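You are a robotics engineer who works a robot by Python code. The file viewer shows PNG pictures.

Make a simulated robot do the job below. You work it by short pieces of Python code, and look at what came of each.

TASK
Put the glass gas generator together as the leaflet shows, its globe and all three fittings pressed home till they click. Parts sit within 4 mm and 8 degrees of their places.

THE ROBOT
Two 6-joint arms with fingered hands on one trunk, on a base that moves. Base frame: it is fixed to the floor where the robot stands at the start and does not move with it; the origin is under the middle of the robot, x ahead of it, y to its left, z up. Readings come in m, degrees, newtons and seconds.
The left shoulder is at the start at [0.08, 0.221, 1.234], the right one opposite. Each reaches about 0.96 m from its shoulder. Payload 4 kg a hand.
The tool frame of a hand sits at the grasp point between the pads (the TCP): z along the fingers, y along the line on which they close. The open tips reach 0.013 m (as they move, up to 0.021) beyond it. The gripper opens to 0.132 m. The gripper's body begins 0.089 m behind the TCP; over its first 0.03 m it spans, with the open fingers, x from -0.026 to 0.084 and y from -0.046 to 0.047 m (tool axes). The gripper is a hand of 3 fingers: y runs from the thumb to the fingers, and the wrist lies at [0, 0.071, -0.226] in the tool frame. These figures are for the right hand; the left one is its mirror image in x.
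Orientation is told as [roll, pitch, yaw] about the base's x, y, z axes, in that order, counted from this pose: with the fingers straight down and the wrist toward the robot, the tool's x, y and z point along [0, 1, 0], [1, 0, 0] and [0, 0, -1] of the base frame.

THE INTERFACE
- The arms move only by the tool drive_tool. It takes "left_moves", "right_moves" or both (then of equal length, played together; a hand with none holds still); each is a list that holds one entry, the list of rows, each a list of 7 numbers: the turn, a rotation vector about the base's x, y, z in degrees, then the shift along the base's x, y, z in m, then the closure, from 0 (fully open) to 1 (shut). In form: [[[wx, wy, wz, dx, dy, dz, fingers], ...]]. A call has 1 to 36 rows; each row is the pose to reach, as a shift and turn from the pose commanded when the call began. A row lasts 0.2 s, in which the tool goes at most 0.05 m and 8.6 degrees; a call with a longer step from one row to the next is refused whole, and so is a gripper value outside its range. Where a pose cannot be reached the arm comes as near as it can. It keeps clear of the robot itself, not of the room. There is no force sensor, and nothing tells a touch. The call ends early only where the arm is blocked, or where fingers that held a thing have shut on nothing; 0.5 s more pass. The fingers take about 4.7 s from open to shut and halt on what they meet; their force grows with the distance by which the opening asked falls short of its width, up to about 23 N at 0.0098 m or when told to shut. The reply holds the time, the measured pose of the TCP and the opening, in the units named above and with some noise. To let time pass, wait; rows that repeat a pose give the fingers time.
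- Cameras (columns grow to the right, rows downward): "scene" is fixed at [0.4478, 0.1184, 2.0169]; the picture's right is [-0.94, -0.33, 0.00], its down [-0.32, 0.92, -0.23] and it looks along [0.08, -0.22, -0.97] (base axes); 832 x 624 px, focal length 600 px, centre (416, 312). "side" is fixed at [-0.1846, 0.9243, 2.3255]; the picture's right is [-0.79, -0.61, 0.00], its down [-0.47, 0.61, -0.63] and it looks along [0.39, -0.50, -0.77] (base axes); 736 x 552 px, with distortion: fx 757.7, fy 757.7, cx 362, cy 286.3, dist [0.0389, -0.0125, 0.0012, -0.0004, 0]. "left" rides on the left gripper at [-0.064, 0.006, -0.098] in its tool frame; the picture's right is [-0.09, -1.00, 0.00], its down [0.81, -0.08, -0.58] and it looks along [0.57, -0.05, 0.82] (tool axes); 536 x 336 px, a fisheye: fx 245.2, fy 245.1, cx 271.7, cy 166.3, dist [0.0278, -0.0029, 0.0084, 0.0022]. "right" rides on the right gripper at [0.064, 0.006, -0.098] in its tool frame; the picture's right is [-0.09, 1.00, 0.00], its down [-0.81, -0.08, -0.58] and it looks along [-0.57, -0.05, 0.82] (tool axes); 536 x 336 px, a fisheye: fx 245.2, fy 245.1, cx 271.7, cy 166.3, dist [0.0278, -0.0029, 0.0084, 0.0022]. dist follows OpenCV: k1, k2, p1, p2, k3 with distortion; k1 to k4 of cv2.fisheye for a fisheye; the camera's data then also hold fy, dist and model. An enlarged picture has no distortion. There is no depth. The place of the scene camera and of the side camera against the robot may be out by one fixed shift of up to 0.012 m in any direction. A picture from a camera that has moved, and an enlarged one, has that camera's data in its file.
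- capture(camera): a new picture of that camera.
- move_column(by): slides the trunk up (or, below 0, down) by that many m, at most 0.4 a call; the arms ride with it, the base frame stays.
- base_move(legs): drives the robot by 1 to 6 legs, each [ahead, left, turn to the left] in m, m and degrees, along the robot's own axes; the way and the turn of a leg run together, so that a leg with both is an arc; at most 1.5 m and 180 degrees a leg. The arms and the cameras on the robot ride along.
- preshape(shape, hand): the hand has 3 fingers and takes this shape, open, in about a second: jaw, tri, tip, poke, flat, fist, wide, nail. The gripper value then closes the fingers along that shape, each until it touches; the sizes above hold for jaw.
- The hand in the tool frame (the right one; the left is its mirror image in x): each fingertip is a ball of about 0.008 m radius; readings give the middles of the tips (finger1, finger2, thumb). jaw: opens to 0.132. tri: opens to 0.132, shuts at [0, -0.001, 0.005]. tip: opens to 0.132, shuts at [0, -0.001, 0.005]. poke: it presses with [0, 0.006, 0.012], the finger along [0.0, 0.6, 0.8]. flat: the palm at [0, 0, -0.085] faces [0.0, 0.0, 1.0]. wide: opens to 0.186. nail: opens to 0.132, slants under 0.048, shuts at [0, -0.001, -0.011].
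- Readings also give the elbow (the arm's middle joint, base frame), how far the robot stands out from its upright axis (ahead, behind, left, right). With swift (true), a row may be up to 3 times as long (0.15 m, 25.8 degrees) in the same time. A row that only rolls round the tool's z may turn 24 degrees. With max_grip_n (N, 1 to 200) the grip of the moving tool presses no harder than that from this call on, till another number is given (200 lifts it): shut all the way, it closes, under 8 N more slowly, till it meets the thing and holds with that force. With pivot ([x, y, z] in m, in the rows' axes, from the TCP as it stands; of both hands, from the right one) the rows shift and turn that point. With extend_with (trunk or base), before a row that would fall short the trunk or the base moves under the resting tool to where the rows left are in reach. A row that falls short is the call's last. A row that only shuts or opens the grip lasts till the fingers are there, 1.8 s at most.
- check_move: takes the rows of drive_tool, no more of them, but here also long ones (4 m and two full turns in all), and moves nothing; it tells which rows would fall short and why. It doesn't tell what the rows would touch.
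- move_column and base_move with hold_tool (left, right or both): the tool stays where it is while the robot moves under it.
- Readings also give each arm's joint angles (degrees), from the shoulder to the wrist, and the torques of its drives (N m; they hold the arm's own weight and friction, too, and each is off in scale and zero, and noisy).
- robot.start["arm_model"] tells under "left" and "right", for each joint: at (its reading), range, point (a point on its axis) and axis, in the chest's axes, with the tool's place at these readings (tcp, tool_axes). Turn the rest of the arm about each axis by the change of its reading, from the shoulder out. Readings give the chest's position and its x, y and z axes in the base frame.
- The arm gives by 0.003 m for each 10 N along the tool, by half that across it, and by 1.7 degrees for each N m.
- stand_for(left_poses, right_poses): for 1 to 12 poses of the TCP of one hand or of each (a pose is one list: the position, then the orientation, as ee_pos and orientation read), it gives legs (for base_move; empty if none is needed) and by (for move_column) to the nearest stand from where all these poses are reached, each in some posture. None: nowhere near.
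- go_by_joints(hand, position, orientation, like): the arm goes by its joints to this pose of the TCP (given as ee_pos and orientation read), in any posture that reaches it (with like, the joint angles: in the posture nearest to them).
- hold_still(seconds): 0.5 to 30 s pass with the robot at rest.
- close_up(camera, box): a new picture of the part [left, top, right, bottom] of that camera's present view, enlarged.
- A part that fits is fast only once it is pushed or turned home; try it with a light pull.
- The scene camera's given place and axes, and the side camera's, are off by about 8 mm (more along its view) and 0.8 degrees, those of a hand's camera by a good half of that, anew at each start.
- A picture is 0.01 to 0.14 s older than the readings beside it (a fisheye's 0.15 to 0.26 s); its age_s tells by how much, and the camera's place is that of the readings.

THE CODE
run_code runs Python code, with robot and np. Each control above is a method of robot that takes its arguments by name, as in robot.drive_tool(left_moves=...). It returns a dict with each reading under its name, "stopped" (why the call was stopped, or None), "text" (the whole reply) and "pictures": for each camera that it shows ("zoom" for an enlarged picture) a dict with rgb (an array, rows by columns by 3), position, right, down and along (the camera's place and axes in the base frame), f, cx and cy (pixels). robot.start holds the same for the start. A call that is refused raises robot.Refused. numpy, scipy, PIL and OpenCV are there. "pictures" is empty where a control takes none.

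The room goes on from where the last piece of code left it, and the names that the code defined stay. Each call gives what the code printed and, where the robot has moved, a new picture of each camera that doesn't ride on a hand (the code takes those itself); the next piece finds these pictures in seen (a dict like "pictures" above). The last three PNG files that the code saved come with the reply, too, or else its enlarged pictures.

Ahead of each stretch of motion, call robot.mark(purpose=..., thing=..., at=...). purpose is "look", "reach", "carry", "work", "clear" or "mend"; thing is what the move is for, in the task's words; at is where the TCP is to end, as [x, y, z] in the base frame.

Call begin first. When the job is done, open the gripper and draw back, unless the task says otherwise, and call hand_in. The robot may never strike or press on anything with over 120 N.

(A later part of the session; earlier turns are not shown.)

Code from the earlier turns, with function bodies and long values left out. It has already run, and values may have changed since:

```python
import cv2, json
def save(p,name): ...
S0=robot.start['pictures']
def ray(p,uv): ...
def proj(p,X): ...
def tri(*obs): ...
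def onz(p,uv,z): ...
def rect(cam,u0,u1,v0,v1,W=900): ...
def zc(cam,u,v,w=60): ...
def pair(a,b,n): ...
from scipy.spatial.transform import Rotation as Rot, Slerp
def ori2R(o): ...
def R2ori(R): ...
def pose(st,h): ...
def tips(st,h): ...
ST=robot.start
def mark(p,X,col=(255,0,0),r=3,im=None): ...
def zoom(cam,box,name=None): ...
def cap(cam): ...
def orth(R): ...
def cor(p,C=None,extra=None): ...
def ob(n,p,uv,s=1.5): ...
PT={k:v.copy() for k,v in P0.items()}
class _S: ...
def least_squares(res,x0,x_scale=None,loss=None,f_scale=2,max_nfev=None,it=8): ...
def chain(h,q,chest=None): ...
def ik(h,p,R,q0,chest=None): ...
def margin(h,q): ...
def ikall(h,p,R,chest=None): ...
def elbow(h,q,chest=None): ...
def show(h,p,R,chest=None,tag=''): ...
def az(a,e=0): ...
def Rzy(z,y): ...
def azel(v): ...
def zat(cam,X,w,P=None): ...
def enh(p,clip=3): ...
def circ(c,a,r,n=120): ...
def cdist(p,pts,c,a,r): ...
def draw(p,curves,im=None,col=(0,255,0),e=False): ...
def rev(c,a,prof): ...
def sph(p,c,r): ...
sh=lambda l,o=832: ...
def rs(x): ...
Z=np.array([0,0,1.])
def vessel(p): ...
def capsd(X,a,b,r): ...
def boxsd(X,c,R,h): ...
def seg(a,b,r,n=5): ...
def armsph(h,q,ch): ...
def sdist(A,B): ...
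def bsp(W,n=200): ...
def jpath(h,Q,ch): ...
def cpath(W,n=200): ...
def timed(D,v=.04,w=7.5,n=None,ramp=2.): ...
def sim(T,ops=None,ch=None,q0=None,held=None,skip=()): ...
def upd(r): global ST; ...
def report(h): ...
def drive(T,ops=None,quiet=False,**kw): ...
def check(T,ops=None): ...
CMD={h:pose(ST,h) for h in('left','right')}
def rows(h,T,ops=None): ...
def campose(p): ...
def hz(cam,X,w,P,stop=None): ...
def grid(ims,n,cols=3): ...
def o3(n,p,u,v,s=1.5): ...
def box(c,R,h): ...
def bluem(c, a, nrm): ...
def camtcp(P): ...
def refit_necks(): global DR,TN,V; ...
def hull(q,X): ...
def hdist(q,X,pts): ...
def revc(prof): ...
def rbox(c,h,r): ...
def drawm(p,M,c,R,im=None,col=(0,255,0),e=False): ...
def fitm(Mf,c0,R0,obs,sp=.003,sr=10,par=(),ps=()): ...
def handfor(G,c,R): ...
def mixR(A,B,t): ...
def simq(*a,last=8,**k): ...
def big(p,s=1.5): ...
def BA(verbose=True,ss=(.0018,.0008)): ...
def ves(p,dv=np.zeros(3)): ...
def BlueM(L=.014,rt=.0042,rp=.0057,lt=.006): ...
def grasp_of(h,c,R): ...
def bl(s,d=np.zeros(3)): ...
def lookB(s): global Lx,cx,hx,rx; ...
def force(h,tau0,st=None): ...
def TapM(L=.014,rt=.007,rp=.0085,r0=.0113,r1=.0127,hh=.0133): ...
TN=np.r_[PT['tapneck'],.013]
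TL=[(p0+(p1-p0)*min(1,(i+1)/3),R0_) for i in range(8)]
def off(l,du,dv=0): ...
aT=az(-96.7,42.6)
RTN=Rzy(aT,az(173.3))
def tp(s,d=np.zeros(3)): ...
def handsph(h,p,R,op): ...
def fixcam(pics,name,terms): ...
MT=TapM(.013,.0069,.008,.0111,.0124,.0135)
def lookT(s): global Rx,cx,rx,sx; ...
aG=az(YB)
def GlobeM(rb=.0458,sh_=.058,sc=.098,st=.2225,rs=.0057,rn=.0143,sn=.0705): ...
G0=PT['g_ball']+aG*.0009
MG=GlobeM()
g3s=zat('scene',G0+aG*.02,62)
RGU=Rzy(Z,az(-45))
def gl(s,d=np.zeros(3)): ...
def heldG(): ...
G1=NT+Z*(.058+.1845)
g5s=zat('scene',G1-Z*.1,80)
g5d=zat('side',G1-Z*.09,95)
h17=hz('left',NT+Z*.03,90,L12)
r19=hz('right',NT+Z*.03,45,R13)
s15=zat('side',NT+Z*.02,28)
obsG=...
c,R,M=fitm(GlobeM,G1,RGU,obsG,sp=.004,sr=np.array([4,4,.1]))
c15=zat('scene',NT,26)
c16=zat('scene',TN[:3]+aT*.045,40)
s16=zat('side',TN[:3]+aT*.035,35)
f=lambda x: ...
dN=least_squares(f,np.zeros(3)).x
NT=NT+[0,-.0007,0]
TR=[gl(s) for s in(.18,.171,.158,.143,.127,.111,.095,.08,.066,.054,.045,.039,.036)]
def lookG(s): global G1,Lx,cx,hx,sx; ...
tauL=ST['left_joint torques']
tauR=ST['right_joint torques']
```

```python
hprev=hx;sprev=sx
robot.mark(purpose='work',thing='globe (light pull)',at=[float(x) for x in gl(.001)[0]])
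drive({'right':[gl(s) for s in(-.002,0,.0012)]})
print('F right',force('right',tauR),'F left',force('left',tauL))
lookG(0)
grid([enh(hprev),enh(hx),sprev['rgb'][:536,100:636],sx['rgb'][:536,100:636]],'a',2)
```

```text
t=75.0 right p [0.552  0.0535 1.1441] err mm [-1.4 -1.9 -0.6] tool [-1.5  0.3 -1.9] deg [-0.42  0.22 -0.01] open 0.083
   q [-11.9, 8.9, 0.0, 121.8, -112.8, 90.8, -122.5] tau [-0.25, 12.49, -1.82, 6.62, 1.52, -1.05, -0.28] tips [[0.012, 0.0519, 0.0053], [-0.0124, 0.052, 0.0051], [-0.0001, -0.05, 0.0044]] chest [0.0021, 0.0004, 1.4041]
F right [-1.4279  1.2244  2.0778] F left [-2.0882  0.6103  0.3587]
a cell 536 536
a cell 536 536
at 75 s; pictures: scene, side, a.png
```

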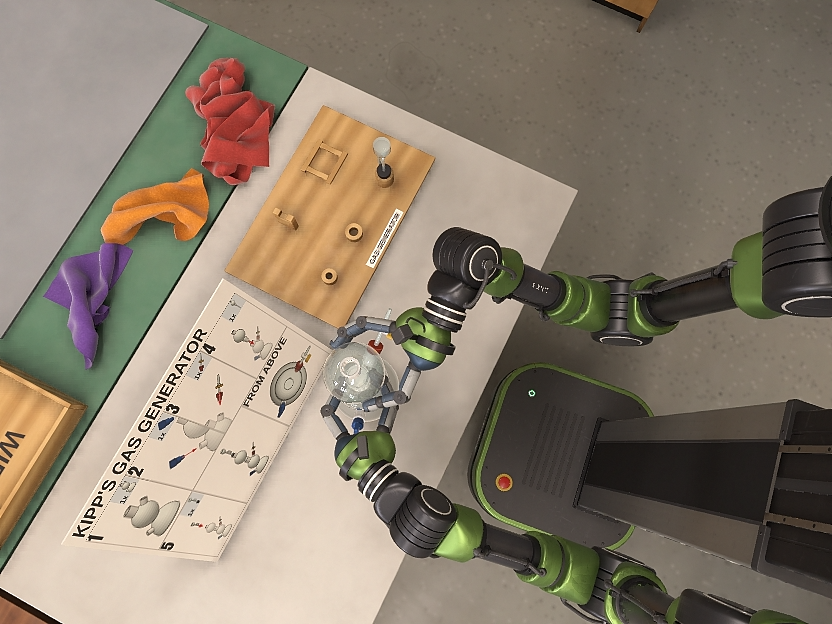

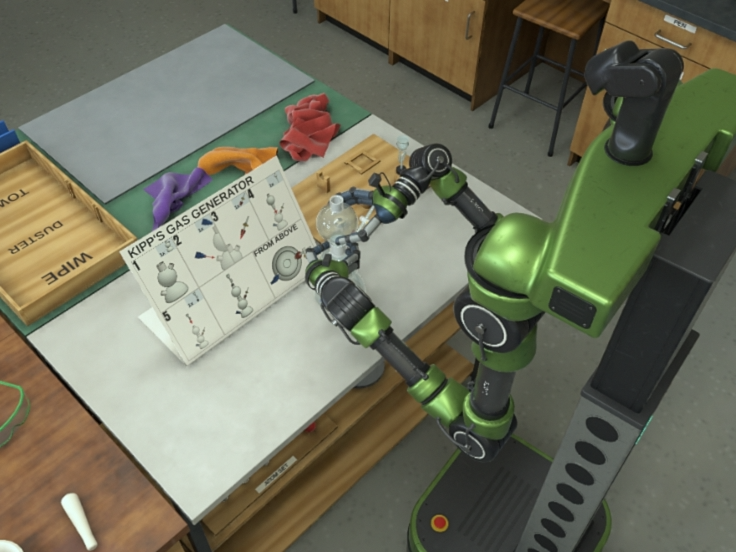

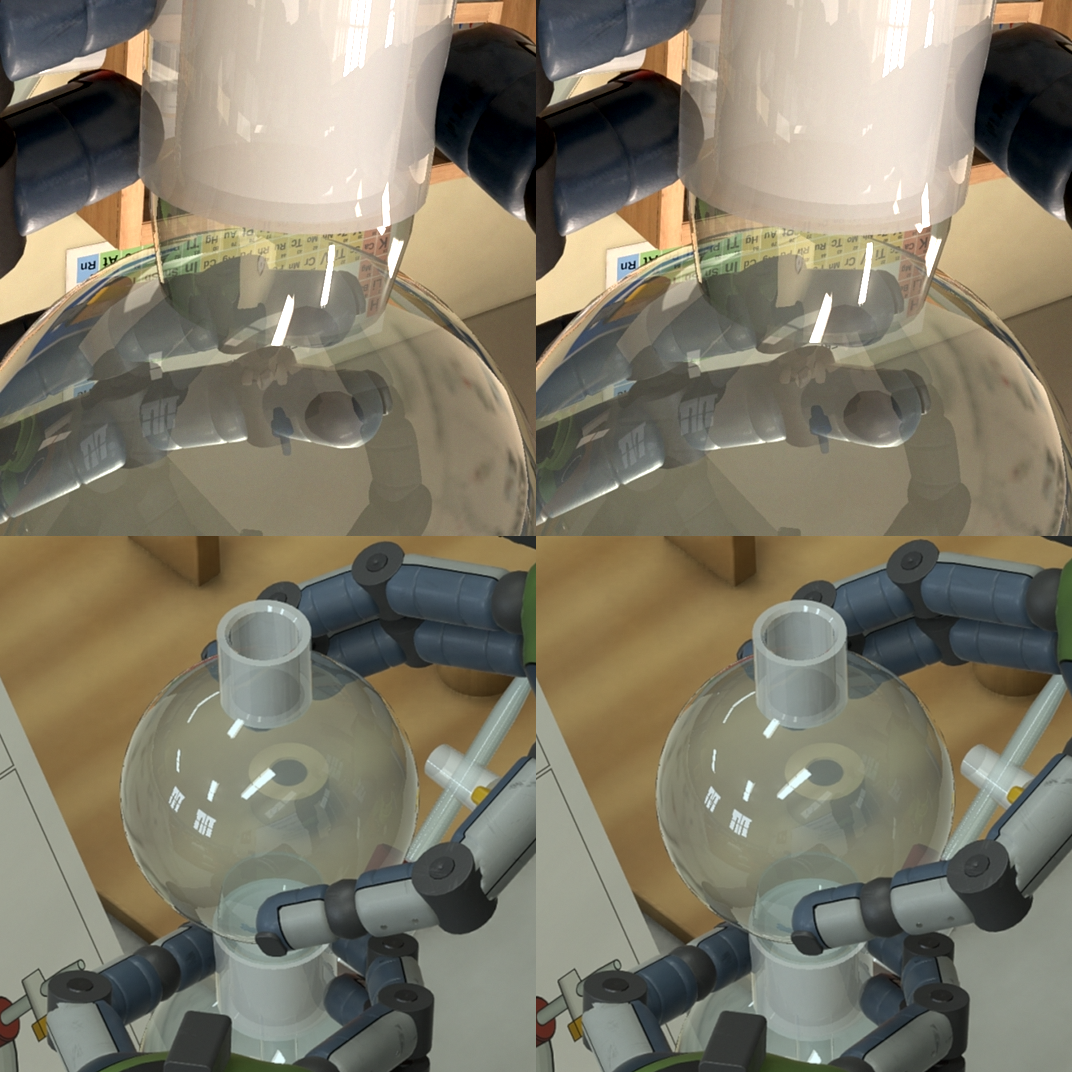

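```python
drive({'right':[gl(s) for s in(.0024,.0032)]})
print('F right',force('right',tauR),'F left',force('left',tauL))
lookG(0)
grid([enh(hprev),enh(hx),sprev['rgb'][:536,100:636],sx['rgb'][:536,100:636]],'a',2)
f2s=zat('scene',PT['fun_blk']+Z*.045,40);f2d=zat('side',PT['fun_blk']+Z*.045,38)
pair(f2s,f2d,'b')
TLs=TL
TL,TR_,BL=PT['TL'],PT['TR'],PT['BL']
def rect(cam,u0,u1,v0,v1,W=900,P0_=None):
    P=[PT['TL']+(PT['TR']-PT['TL'])*u+(PT['BL']-PT['TL'])*v for u,v in [(u0,v0),(u1,v0),(u1,v1),(u0,v1)]]
    uv=proj(cor(S0[cam] if P0_ is None else P0_),P);lo=uv.min(0)-2;hi=uv.max(0)+2
    z=zoom(cam,[lo[0],lo[1],hi[0],hi[1]]);uv=proj(cor(z),P)
    H=int(W*np.linalg.norm(P[3]-P[0])/np.linalg.norm(P[1]-P[0]))
    return cv2.warpPerspective(z['rgb'],cv2.getPerspectiveTransform(uv.astype(np.float32),np.float32([[0,0],[W,0],[W,H],[0,H]])),(W,H),flags=cv2.INTER_CUBIC)
pair(rect('side',.16,.28,.54,.66,700),rect('side',.38,.5,.56,.72,600),'c')
```

```text
t=75.7 right p [0.5517 0.053  1.1485] err mm [-1.7 -2.4  1.8] tool [ 0.5  0.5 -3.4] deg [0.01 0.08 0.1 ] open 0.083
   q [-11.8, 9.2, 0.0, 122.0, -112.6, 90.9, -122.0] tau [1.14, 11.55, -2.0, 5.93, 1.24, -0.74, -0.09] tips [[0.012, 0.0519, 0.0053], [-0.0124, 0.052, 0.0051], [-0.0001, -0.05, 0.0044]] chest [0.0021, 0.0007, 1.4043]
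F right [-2.5588 -1.7024  0.982 ] F left [-0.8753 -0.2154  0.1174]
a cell 536 536
a cell 536 536
at 76 s; pictures: scene, side, a.png, b.png, c.png
```

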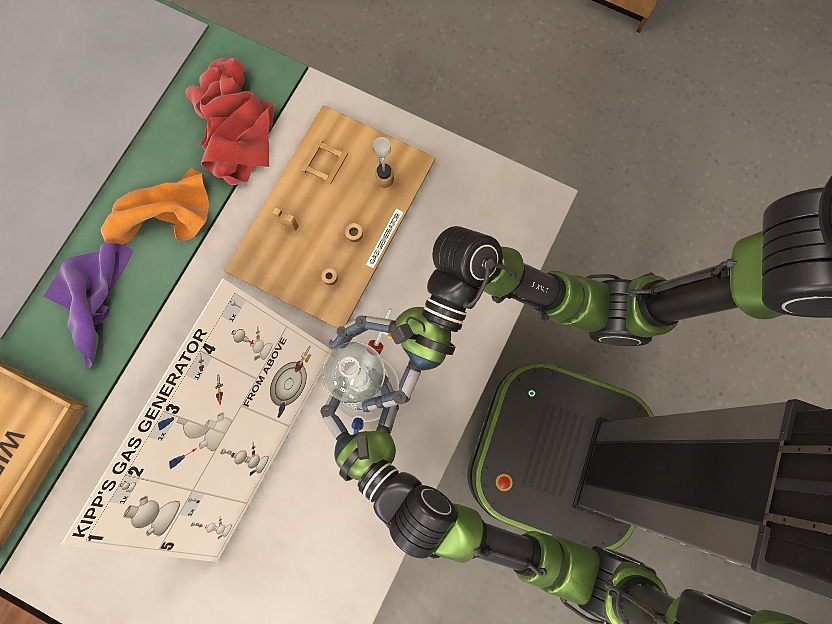

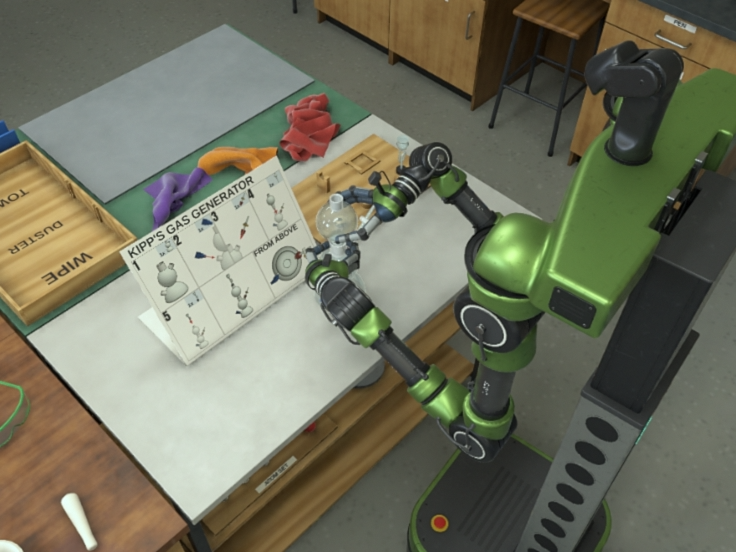

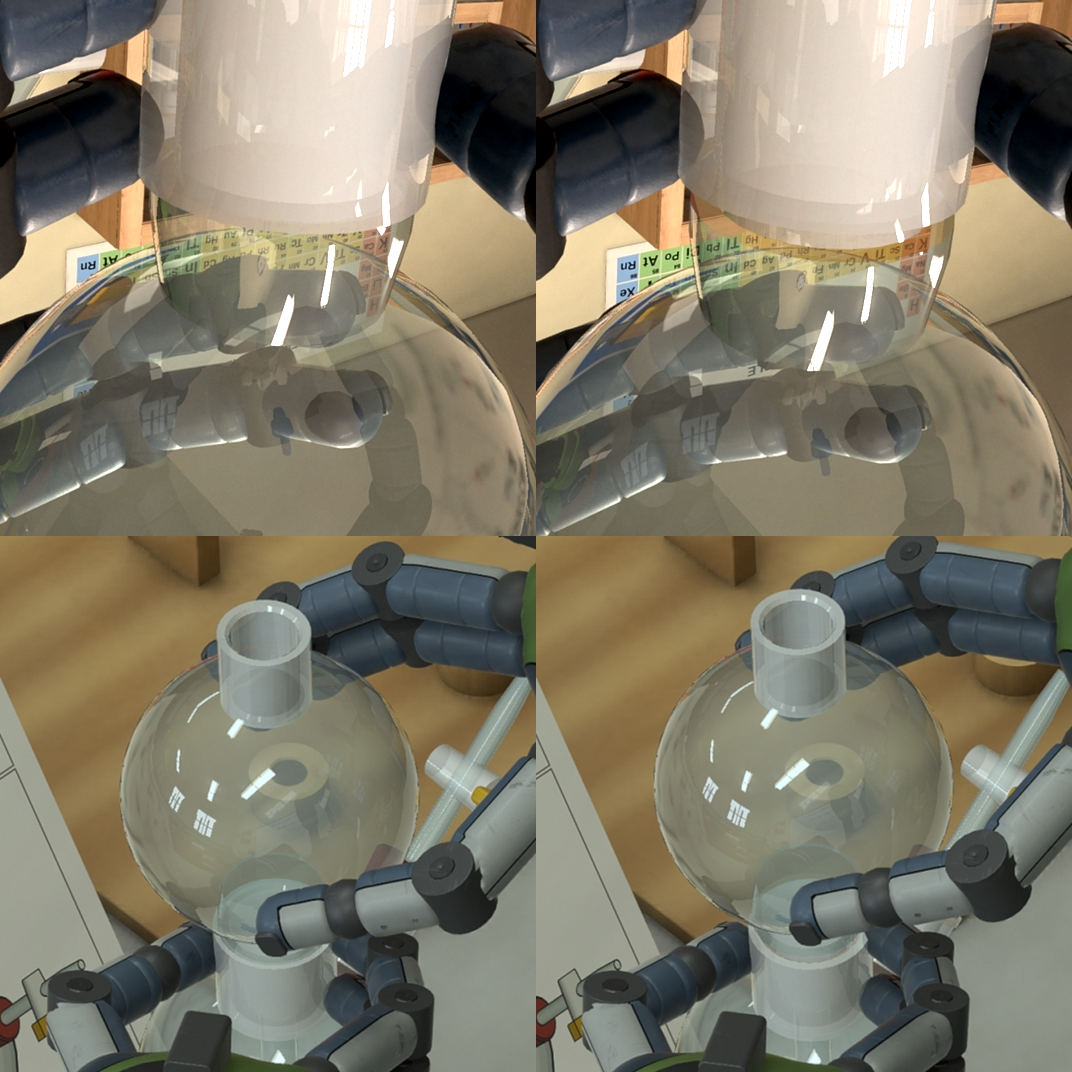

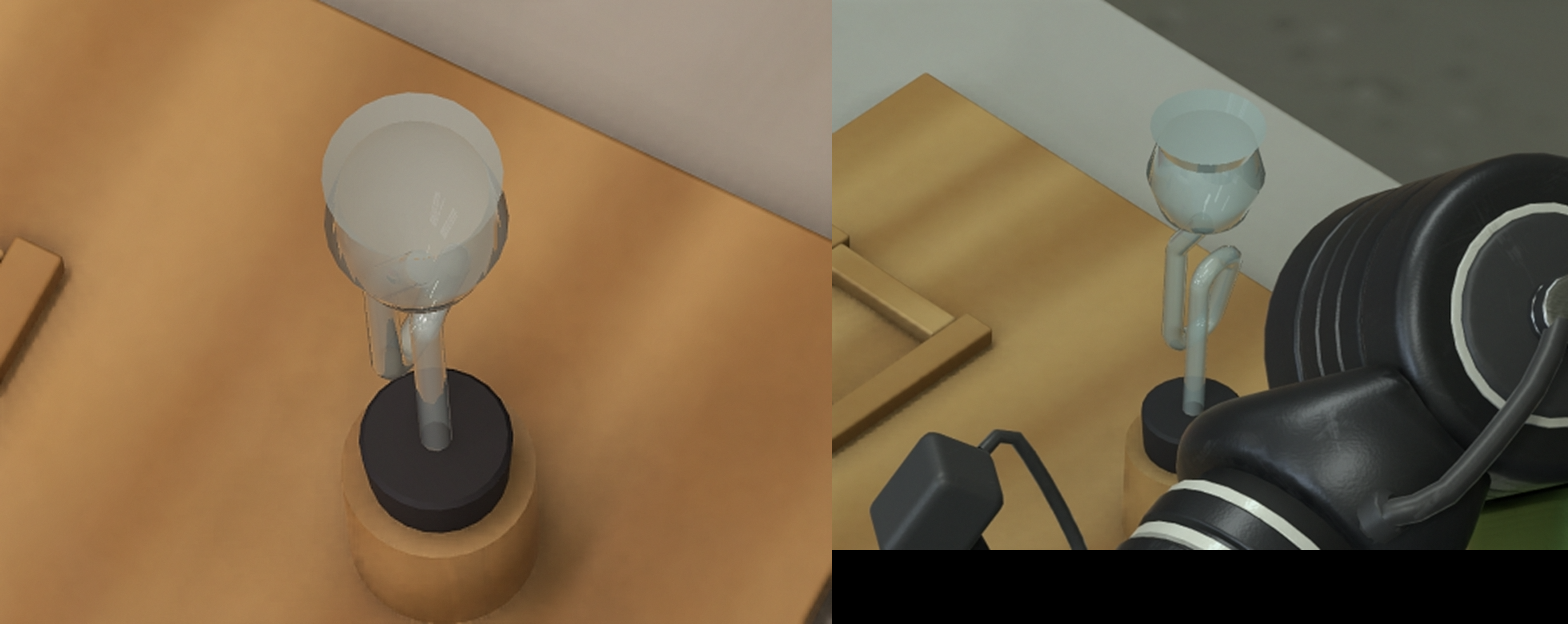

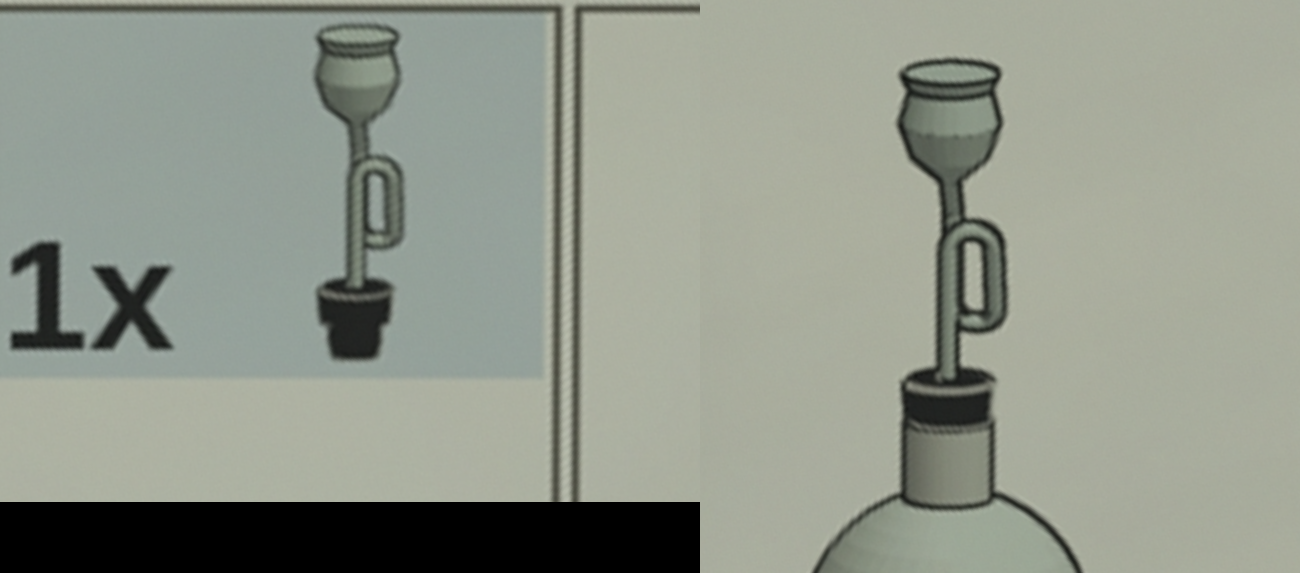

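```python
robot.mark(purpose='work',thing='globe (lift clear to press again)',at=[float(x) for x in gl(.04)[0]])
drive({'right':[gl(s) for s in(.008,.016,.026,.035,.04)]})
tauR_up=ST['right_joint torques'];print(force('right',tauR))
robot.mark(purpose='work',thing='globe',at=[float(x) for x in gl(0)[0]])
drive({'right':[gl(s) for s in(.035,.028,.02,.013,.007,.003,0,-.003,-.0055,-.008,-.0095)]})
print('F right',force('right',tauR),'F left',force('left',tauL))
lookG(0)
grid([enh(hprev),enh(hx),sprev['rgb'][:536,100:636],sx['rgb'][:536,100:636]],'a',2)
```

```text
t=77.2 right p [0.5516 0.0537 1.1833] err mm [-1.8 -1.7 -0.2] tool [-1.1 -0.1 -2.2] deg [-0.06  0.29 -0.  ] open 0.083
   q [-11.8, 12.8, 0.0, 124.5, -112.4, 93.2, -116.3] tau [1.28, 12.64, -2.09, 5.72, 1.06, -0.75, -0.07] tips [[0.012, 0.0519, 0.0053], [-0.0124, 0.052, 0.0051], [-0.0001, -0.05, 0.0044]] chest [0.0022, 0.0007, 1.4043]
[-1.7182 -1.6738  0.6073]
t=79.5 right p [0.5513 0.0539 1.1432] err mm [-2.1 -1.5  9.2] tool [ 7.5 -0.4 -5.9] deg [ 0.22 -0.42 -0.1 ] open 0.083
   q [-11.8, 8.5, 0.0, 121.5, -112.5, 90.1, -123.8] tau [0.2, 3.05, -2.24, -0.77, -0.54, 1.61, 1.17] tips [[0.012, 0.0519, 0.0053], [-0.0124, 0.052, 0.0051], [-0.0001, -0.05, 0.0044]] chest [0.0011, -0.0, 1.4043]
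F right [ -2.3545   0.5189 -14.6028] F left [-2.3165 -0.6921  0.961 ]
a cell 536 536
a cell 536 536
at 79 s; pictures: scene, side, a.png
```

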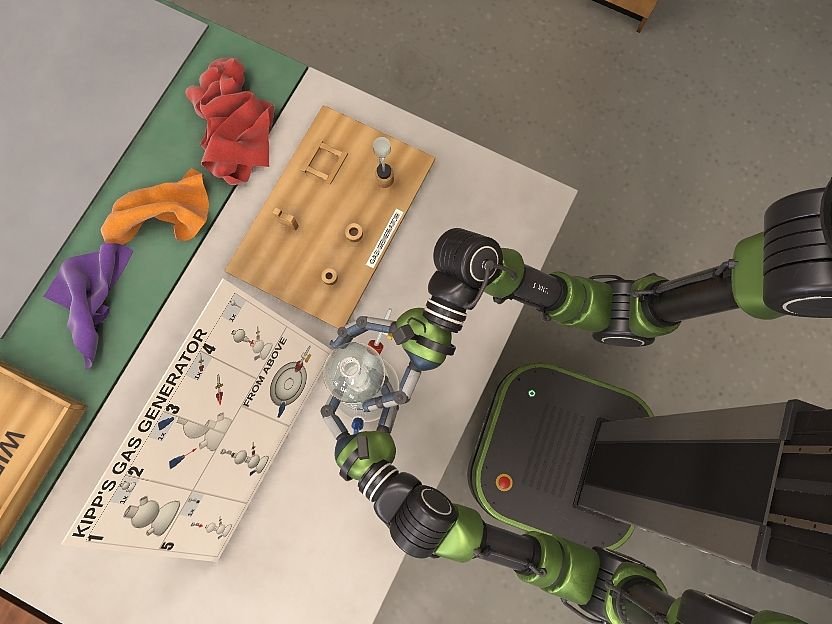

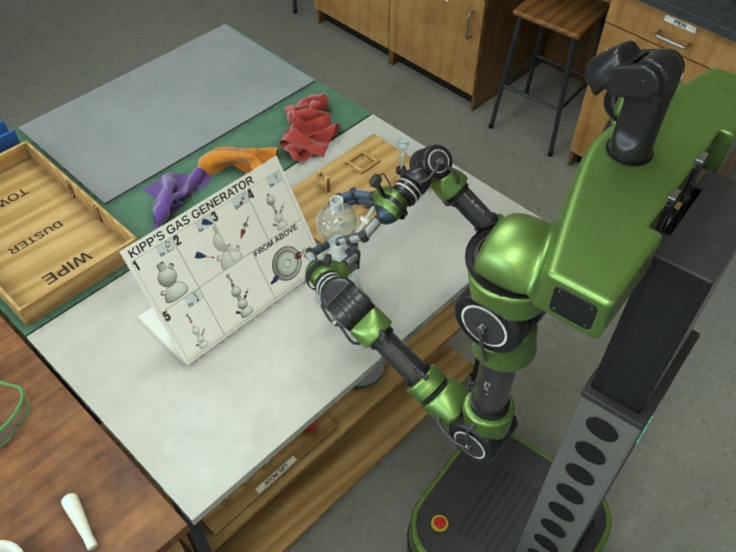

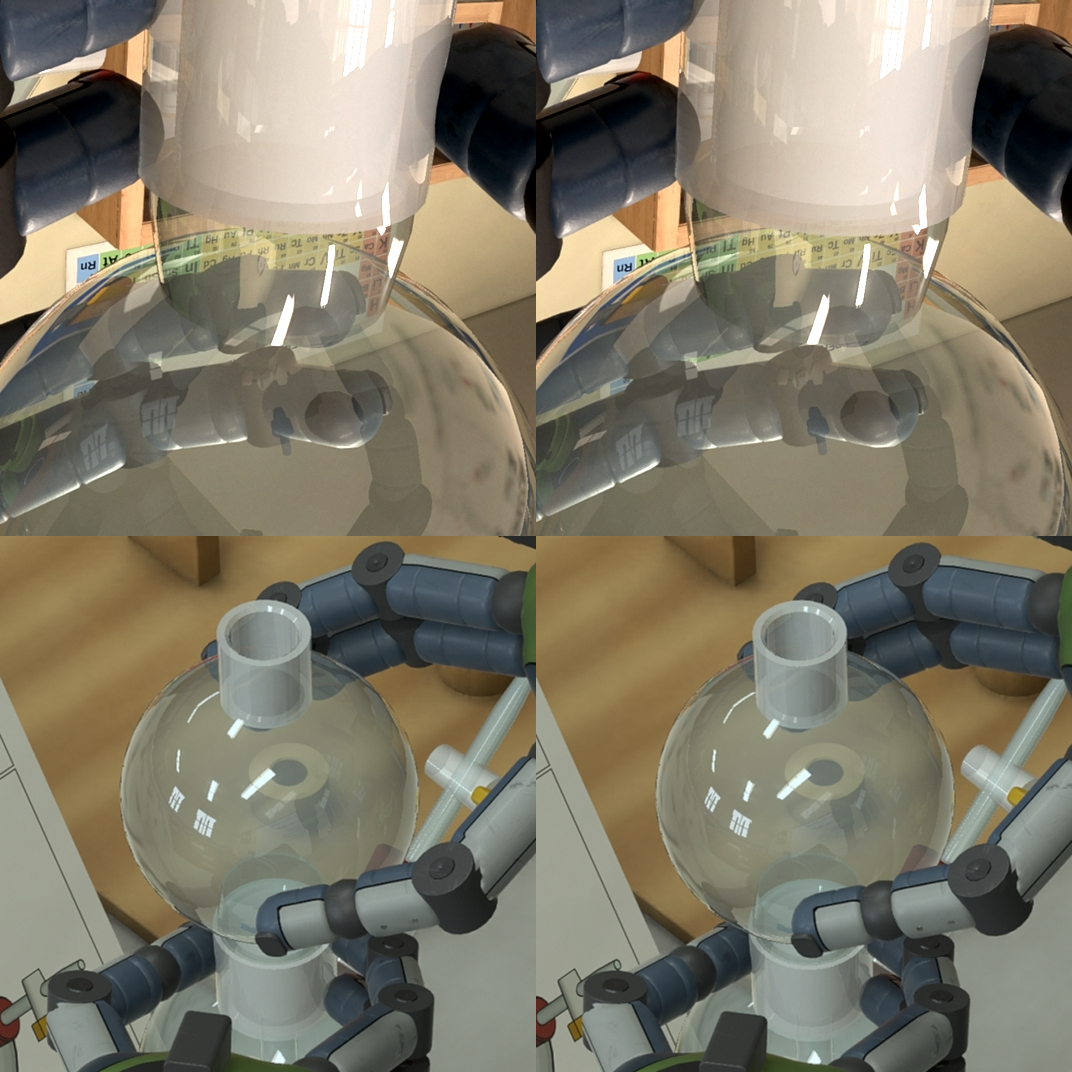

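```python
hprev=hx;sprev=sx
robot.mark(purpose='work',thing='globe (light pull)',at=[float(x) for x in gl(.003)[0]])
drive({'right':[gl(s) for s in(-.005,-.001,.0012,.0024,.0032)]})
print('F right',force('right',tauR),'F left',force('left',tauL))
lookG(0)
grid([enh(hprev),enh(hx),sprev['rgb'][:536,100:636],sx['rgb'][:536,100:636]],'a',2)
```

```text
t=80.7 right p [0.5518 0.0542 1.1494] err mm [-1.6 -1.2  2.7] tool [ 1.7 -0.3 -2.9] deg [-0.06  0.15 -0.2 ] open 0.083
   q [-11.9, 9.3, 0.0, 122.1, -112.8, 90.9, -122.0] tau [0.79, 12.12, -2.0, 5.74, 1.27, -0.81, -0.13] tips [[0.012, 0.0519, 0.0053], [-0.0124, 0.052, 0.0051], [-0.0001, -0.05, 0.0044]] chest [0.0027, -0.0005, 1.4042]
F right [-1.7714 -0.4762  0.881 ] F left [-0.7671 -1.4598  0.443 ]
a cell 536 536
a cell 536 536
at 81 s; pictures: scene, side, a.png
```

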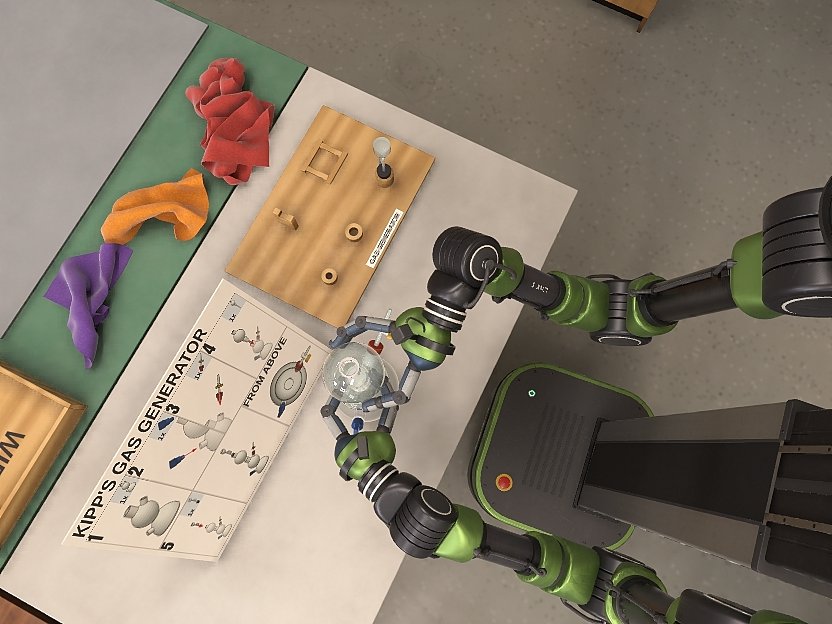

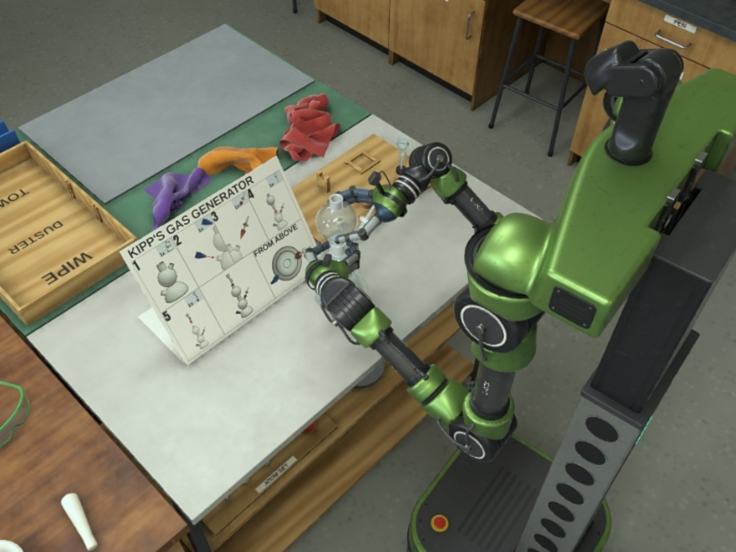

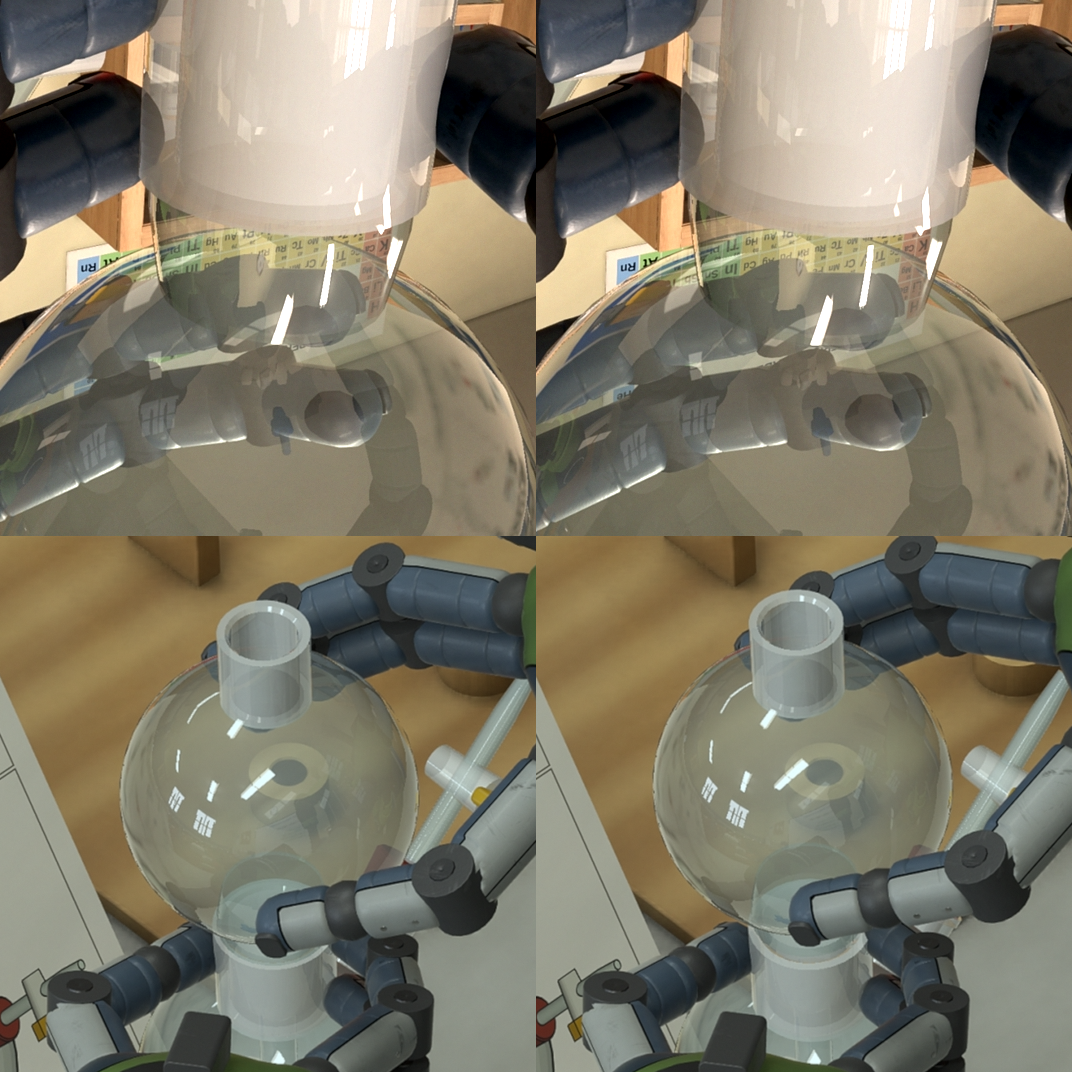

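```python
robot.mark(purpose='work',thing='globe (lift clear to press again)',at=[float(x) for x in gl(.04)[0]])
drive({'right':[gl(s) for s in(.008,.016,.026,.035,.04)]})
robot.mark(purpose='work',thing='globe',at=[float(x) for x in gl(0)[0]])
drive({'right':[gl(s) for s in(.035,.028,.02,.013,.007,.003,0,-.003,-.0055,-.008,-.0095)]})
print('F right',force('right',tauR),'F left',force('left',tauL))
lookG(0)
grid([enh(hprev),enh(hx),sprev['rgb'][:536,100:636],sx['rgb'][:536,100:636]],'a',2)
```

```text
t=82.2 right p [0.5518 0.0551 1.1833] err mm [-1.6 -0.3 -0.2] tool [-0.7 -0.9 -1.2] deg [-0.06  0.29 -0.1 ] open 0.0825
   q [-11.8, 12.9, 0.0, 124.5, -112.4, 93.2, -116.3] tau [1.14, 12.51, -1.95, 4.93, 1.01, -0.78, -0.13] tips [[0.0132, 0.0524, 0.0046], [-0.0124, 0.052, 0.0051], [-0.0001, -0.05, 0.0044]] chest [0.0029, -0.0003, 1.4042]
t=84.6 right p [0.551  0.0547 1.1422] err mm [-2.4 -0.7  8.2] tool [ 6.7 -1.2 -5.2] deg [ 0.36 -0.42 -0.1 ] open 0.0826
   q [-11.8, 8.4, 0.0, 121.5, -112.6, 90.1, -123.8] tau [0.91, 2.87, -1.67, -1.0, -0.59, 1.79, 1.19] tips [[0.0132, 0.0524, 0.0046], [-0.0124, 0.052, 0.0051], [-0.0002, -0.0488, 0.004]] chest [0.0018, 0.0007, 1.4039]
F right [ -3.2363  -1.0164 -14.6967] F left [-1.3074 -1.82    0.6652]
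a cell 536 536
a cell 536 536
at 85 s; pictures: scene, side, a.png
```

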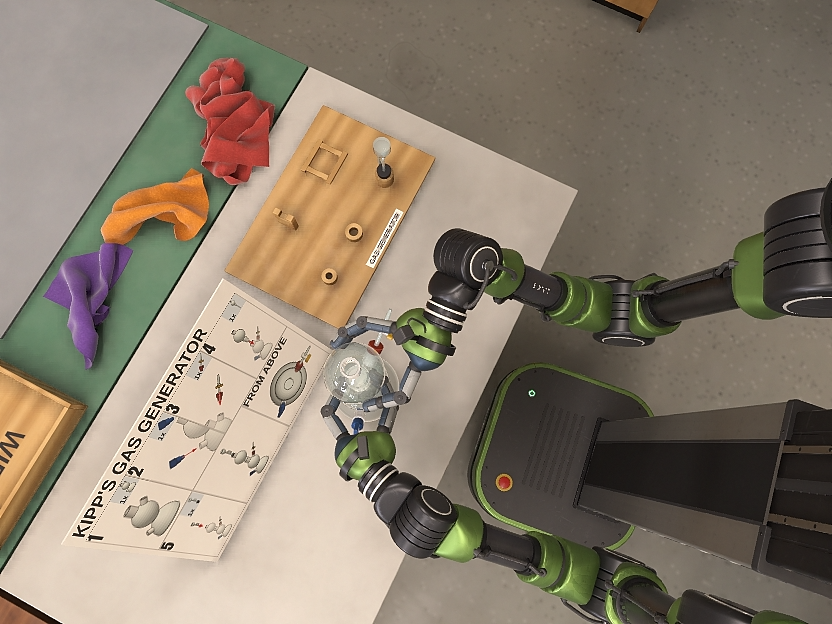

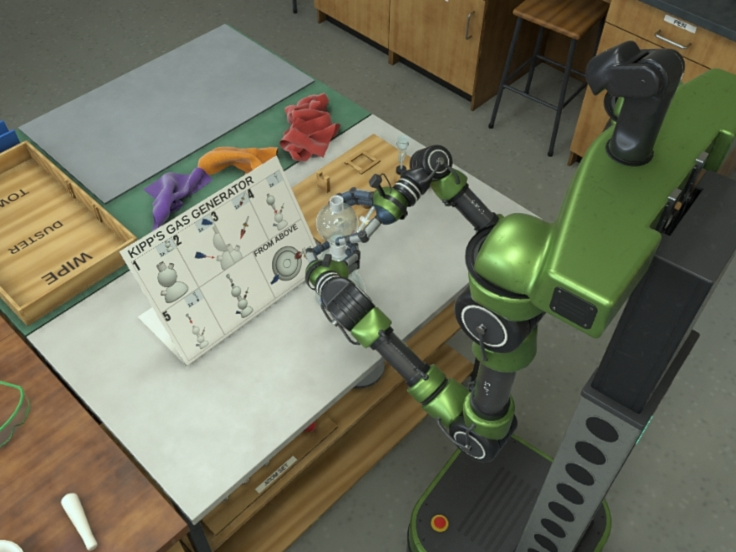

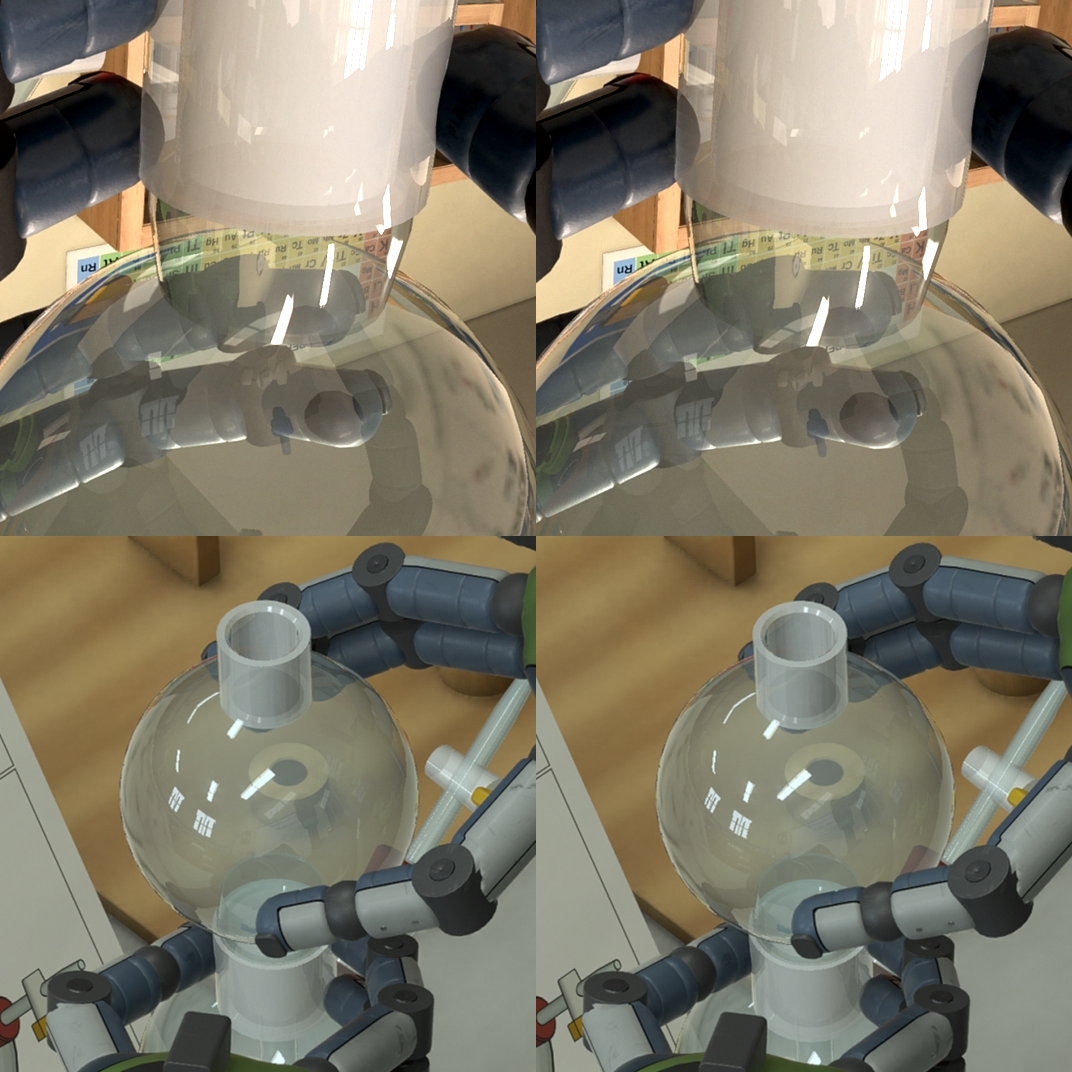

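```python
Lx=cap('left')
e1=hz('left',NT+az(208)*.017+Z*.002,24,Lx);e2=hz('left',NT+az(28)*.017+Z*.002,24,Lx);e3=hz('left',NT+Z*.003,50,Lx)
def clahe(p,c=4):
    im=p['rgb'] if isinstance(p,dict) else p
    l=cv2.cvtColor(im,cv2.COLOR_RGB2LAB);l[:,:,0]=cv2.createCLAHE(c,(4,4)).apply(l[:,:,0]);return cv2.cvtColor(l,cv2.COLOR_LAB2RGB)
grid([clahe(e1),clahe(e2),clahe(e3)],'a')
def up(im,x0,y0,w,h,s): return cv2.resize(im[y0:y0+h,x0:x0+w],None,fx=s,fy=s,interpolation=cv2.INTER_CUBIC)
cs=rev(G0,aG,[(.054,.0185),(.058,.0185)])
grid([up(clahe(g3s),250,300,220,220,3),up(draw(g3s,cs),250,300,220,220,3)],'b')
print(R2ori(CMD['right'][1]))
```

```text
a cell 536 536
b cell 660 660
[ 67.4494  -0.4608 -44.9982]
at 85 s; pictures: a.png, b.png
```

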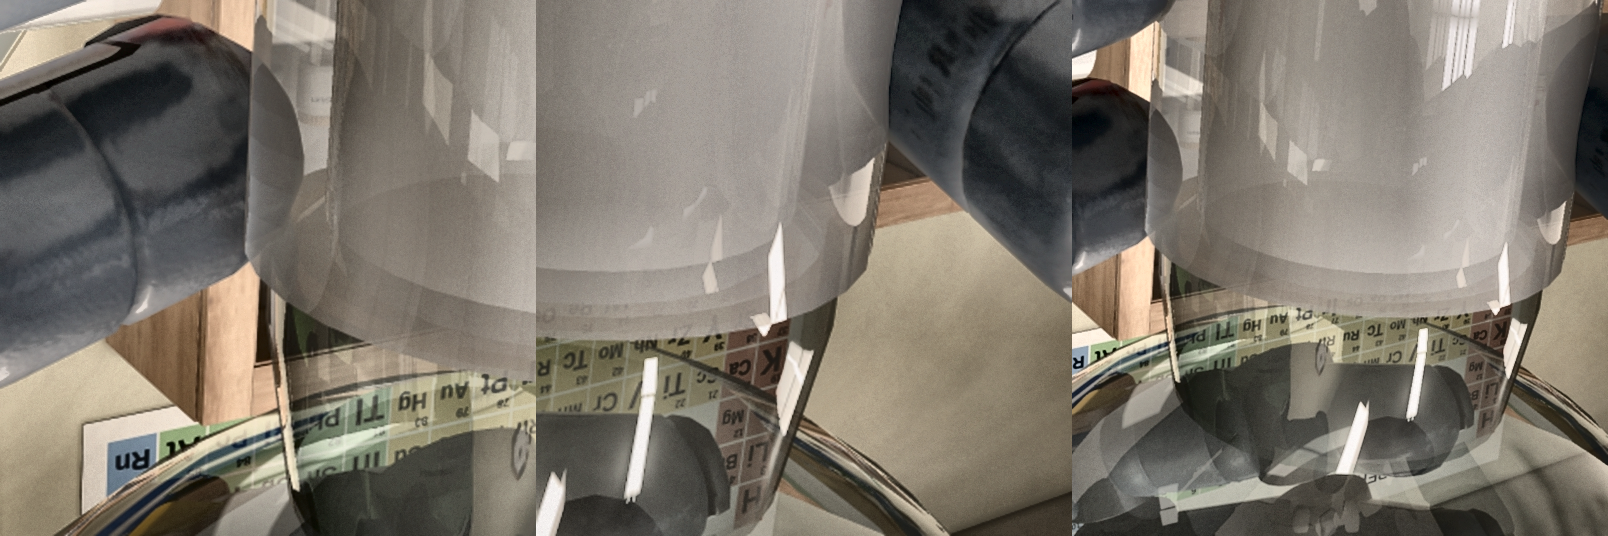

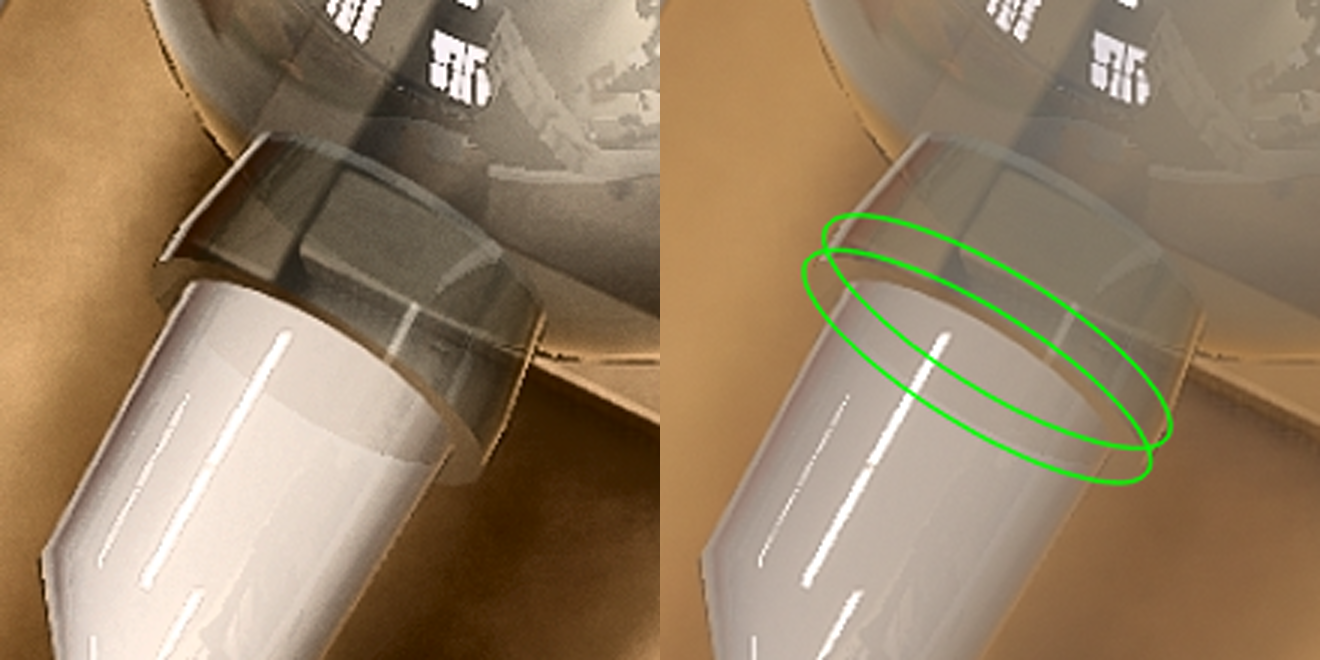

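```python
hprev=hx;sprev=sx
robot.mark(purpose='work',thing='globe (light pull)',at=[float(x) for x in gl(0)[0]])
drive({'right':[gl(s) for s in(-.005,-.002,-.0005,0,.0001)]})
tfree=np.array([1.0,11.83,-2,5.83,1.255,-.775,-.11]);dv=np.array([0,-8.8,0,-6.6,-1.8,2.39,1.28])/-15.5;w=1/np.array([1,.4,1,.2,.06,.06,.04])**2
def netpull(): d=np.array(ST['right_joint torques'])-tfree;return (d*dv*w).sum()/(dv*dv*w).sum(),d[0]
print('net pull, j1',netpull())
lookG(0)
grid([enh(hprev),enh(hx),sprev['rgb'][:536,100:636],sx['rgb'][:536,100:636]],'a',2)
def shift(a,b,box):
    x0,y0,x1,y1=box;g=lambda p:cv2.cvtColor(p['rgb'],cv2.COLOR_RGB2GRAY)[y0:y1,x0:x1].astype(np.float32)
    Wm=np.eye(2,3,dtype=np.float32);_,Wm=cv2.findTransformECC(g(a),g(b),Wm,cv2.MOTION_TRANSLATION);return Wm[:,2]
print('globe neck px',shift(sprev,sx,(305,55,420,200)),'vessel neck px',shift(sprev,sx,(310,425,440,500)))
```

```text
t=85.9 right p [0.552  0.0537 1.1453] err mm [-1.4 -1.7  1.7] tool [ 0.7  0.2 -2.7] deg [-0.27  0.22 -0.1 ] open 0.0826
   q [-11.9, 8.9, 0.0, 121.7, -112.8, 90.7, -122.5] tau [0.12, 12.11, -2.21, 6.91, 1.4, -1.27, -0.32] tips [[0.0132, 0.0524, 0.0046], [-0.0124, 0.052, 0.0051], [-0.0002, -0.0488, 0.004]] chest [0.0024, -0.0001, 1.4041]
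net pull, j1 (np.float64(2.3255208646380314), np.float64(-0.88))
a cell 536 536
a cell 536 536
globe neck px [-1.0154 -0.7185] vessel neck px [-0.9424 -0.555 ]
at 86 s; pictures: scene, side, a.png
```

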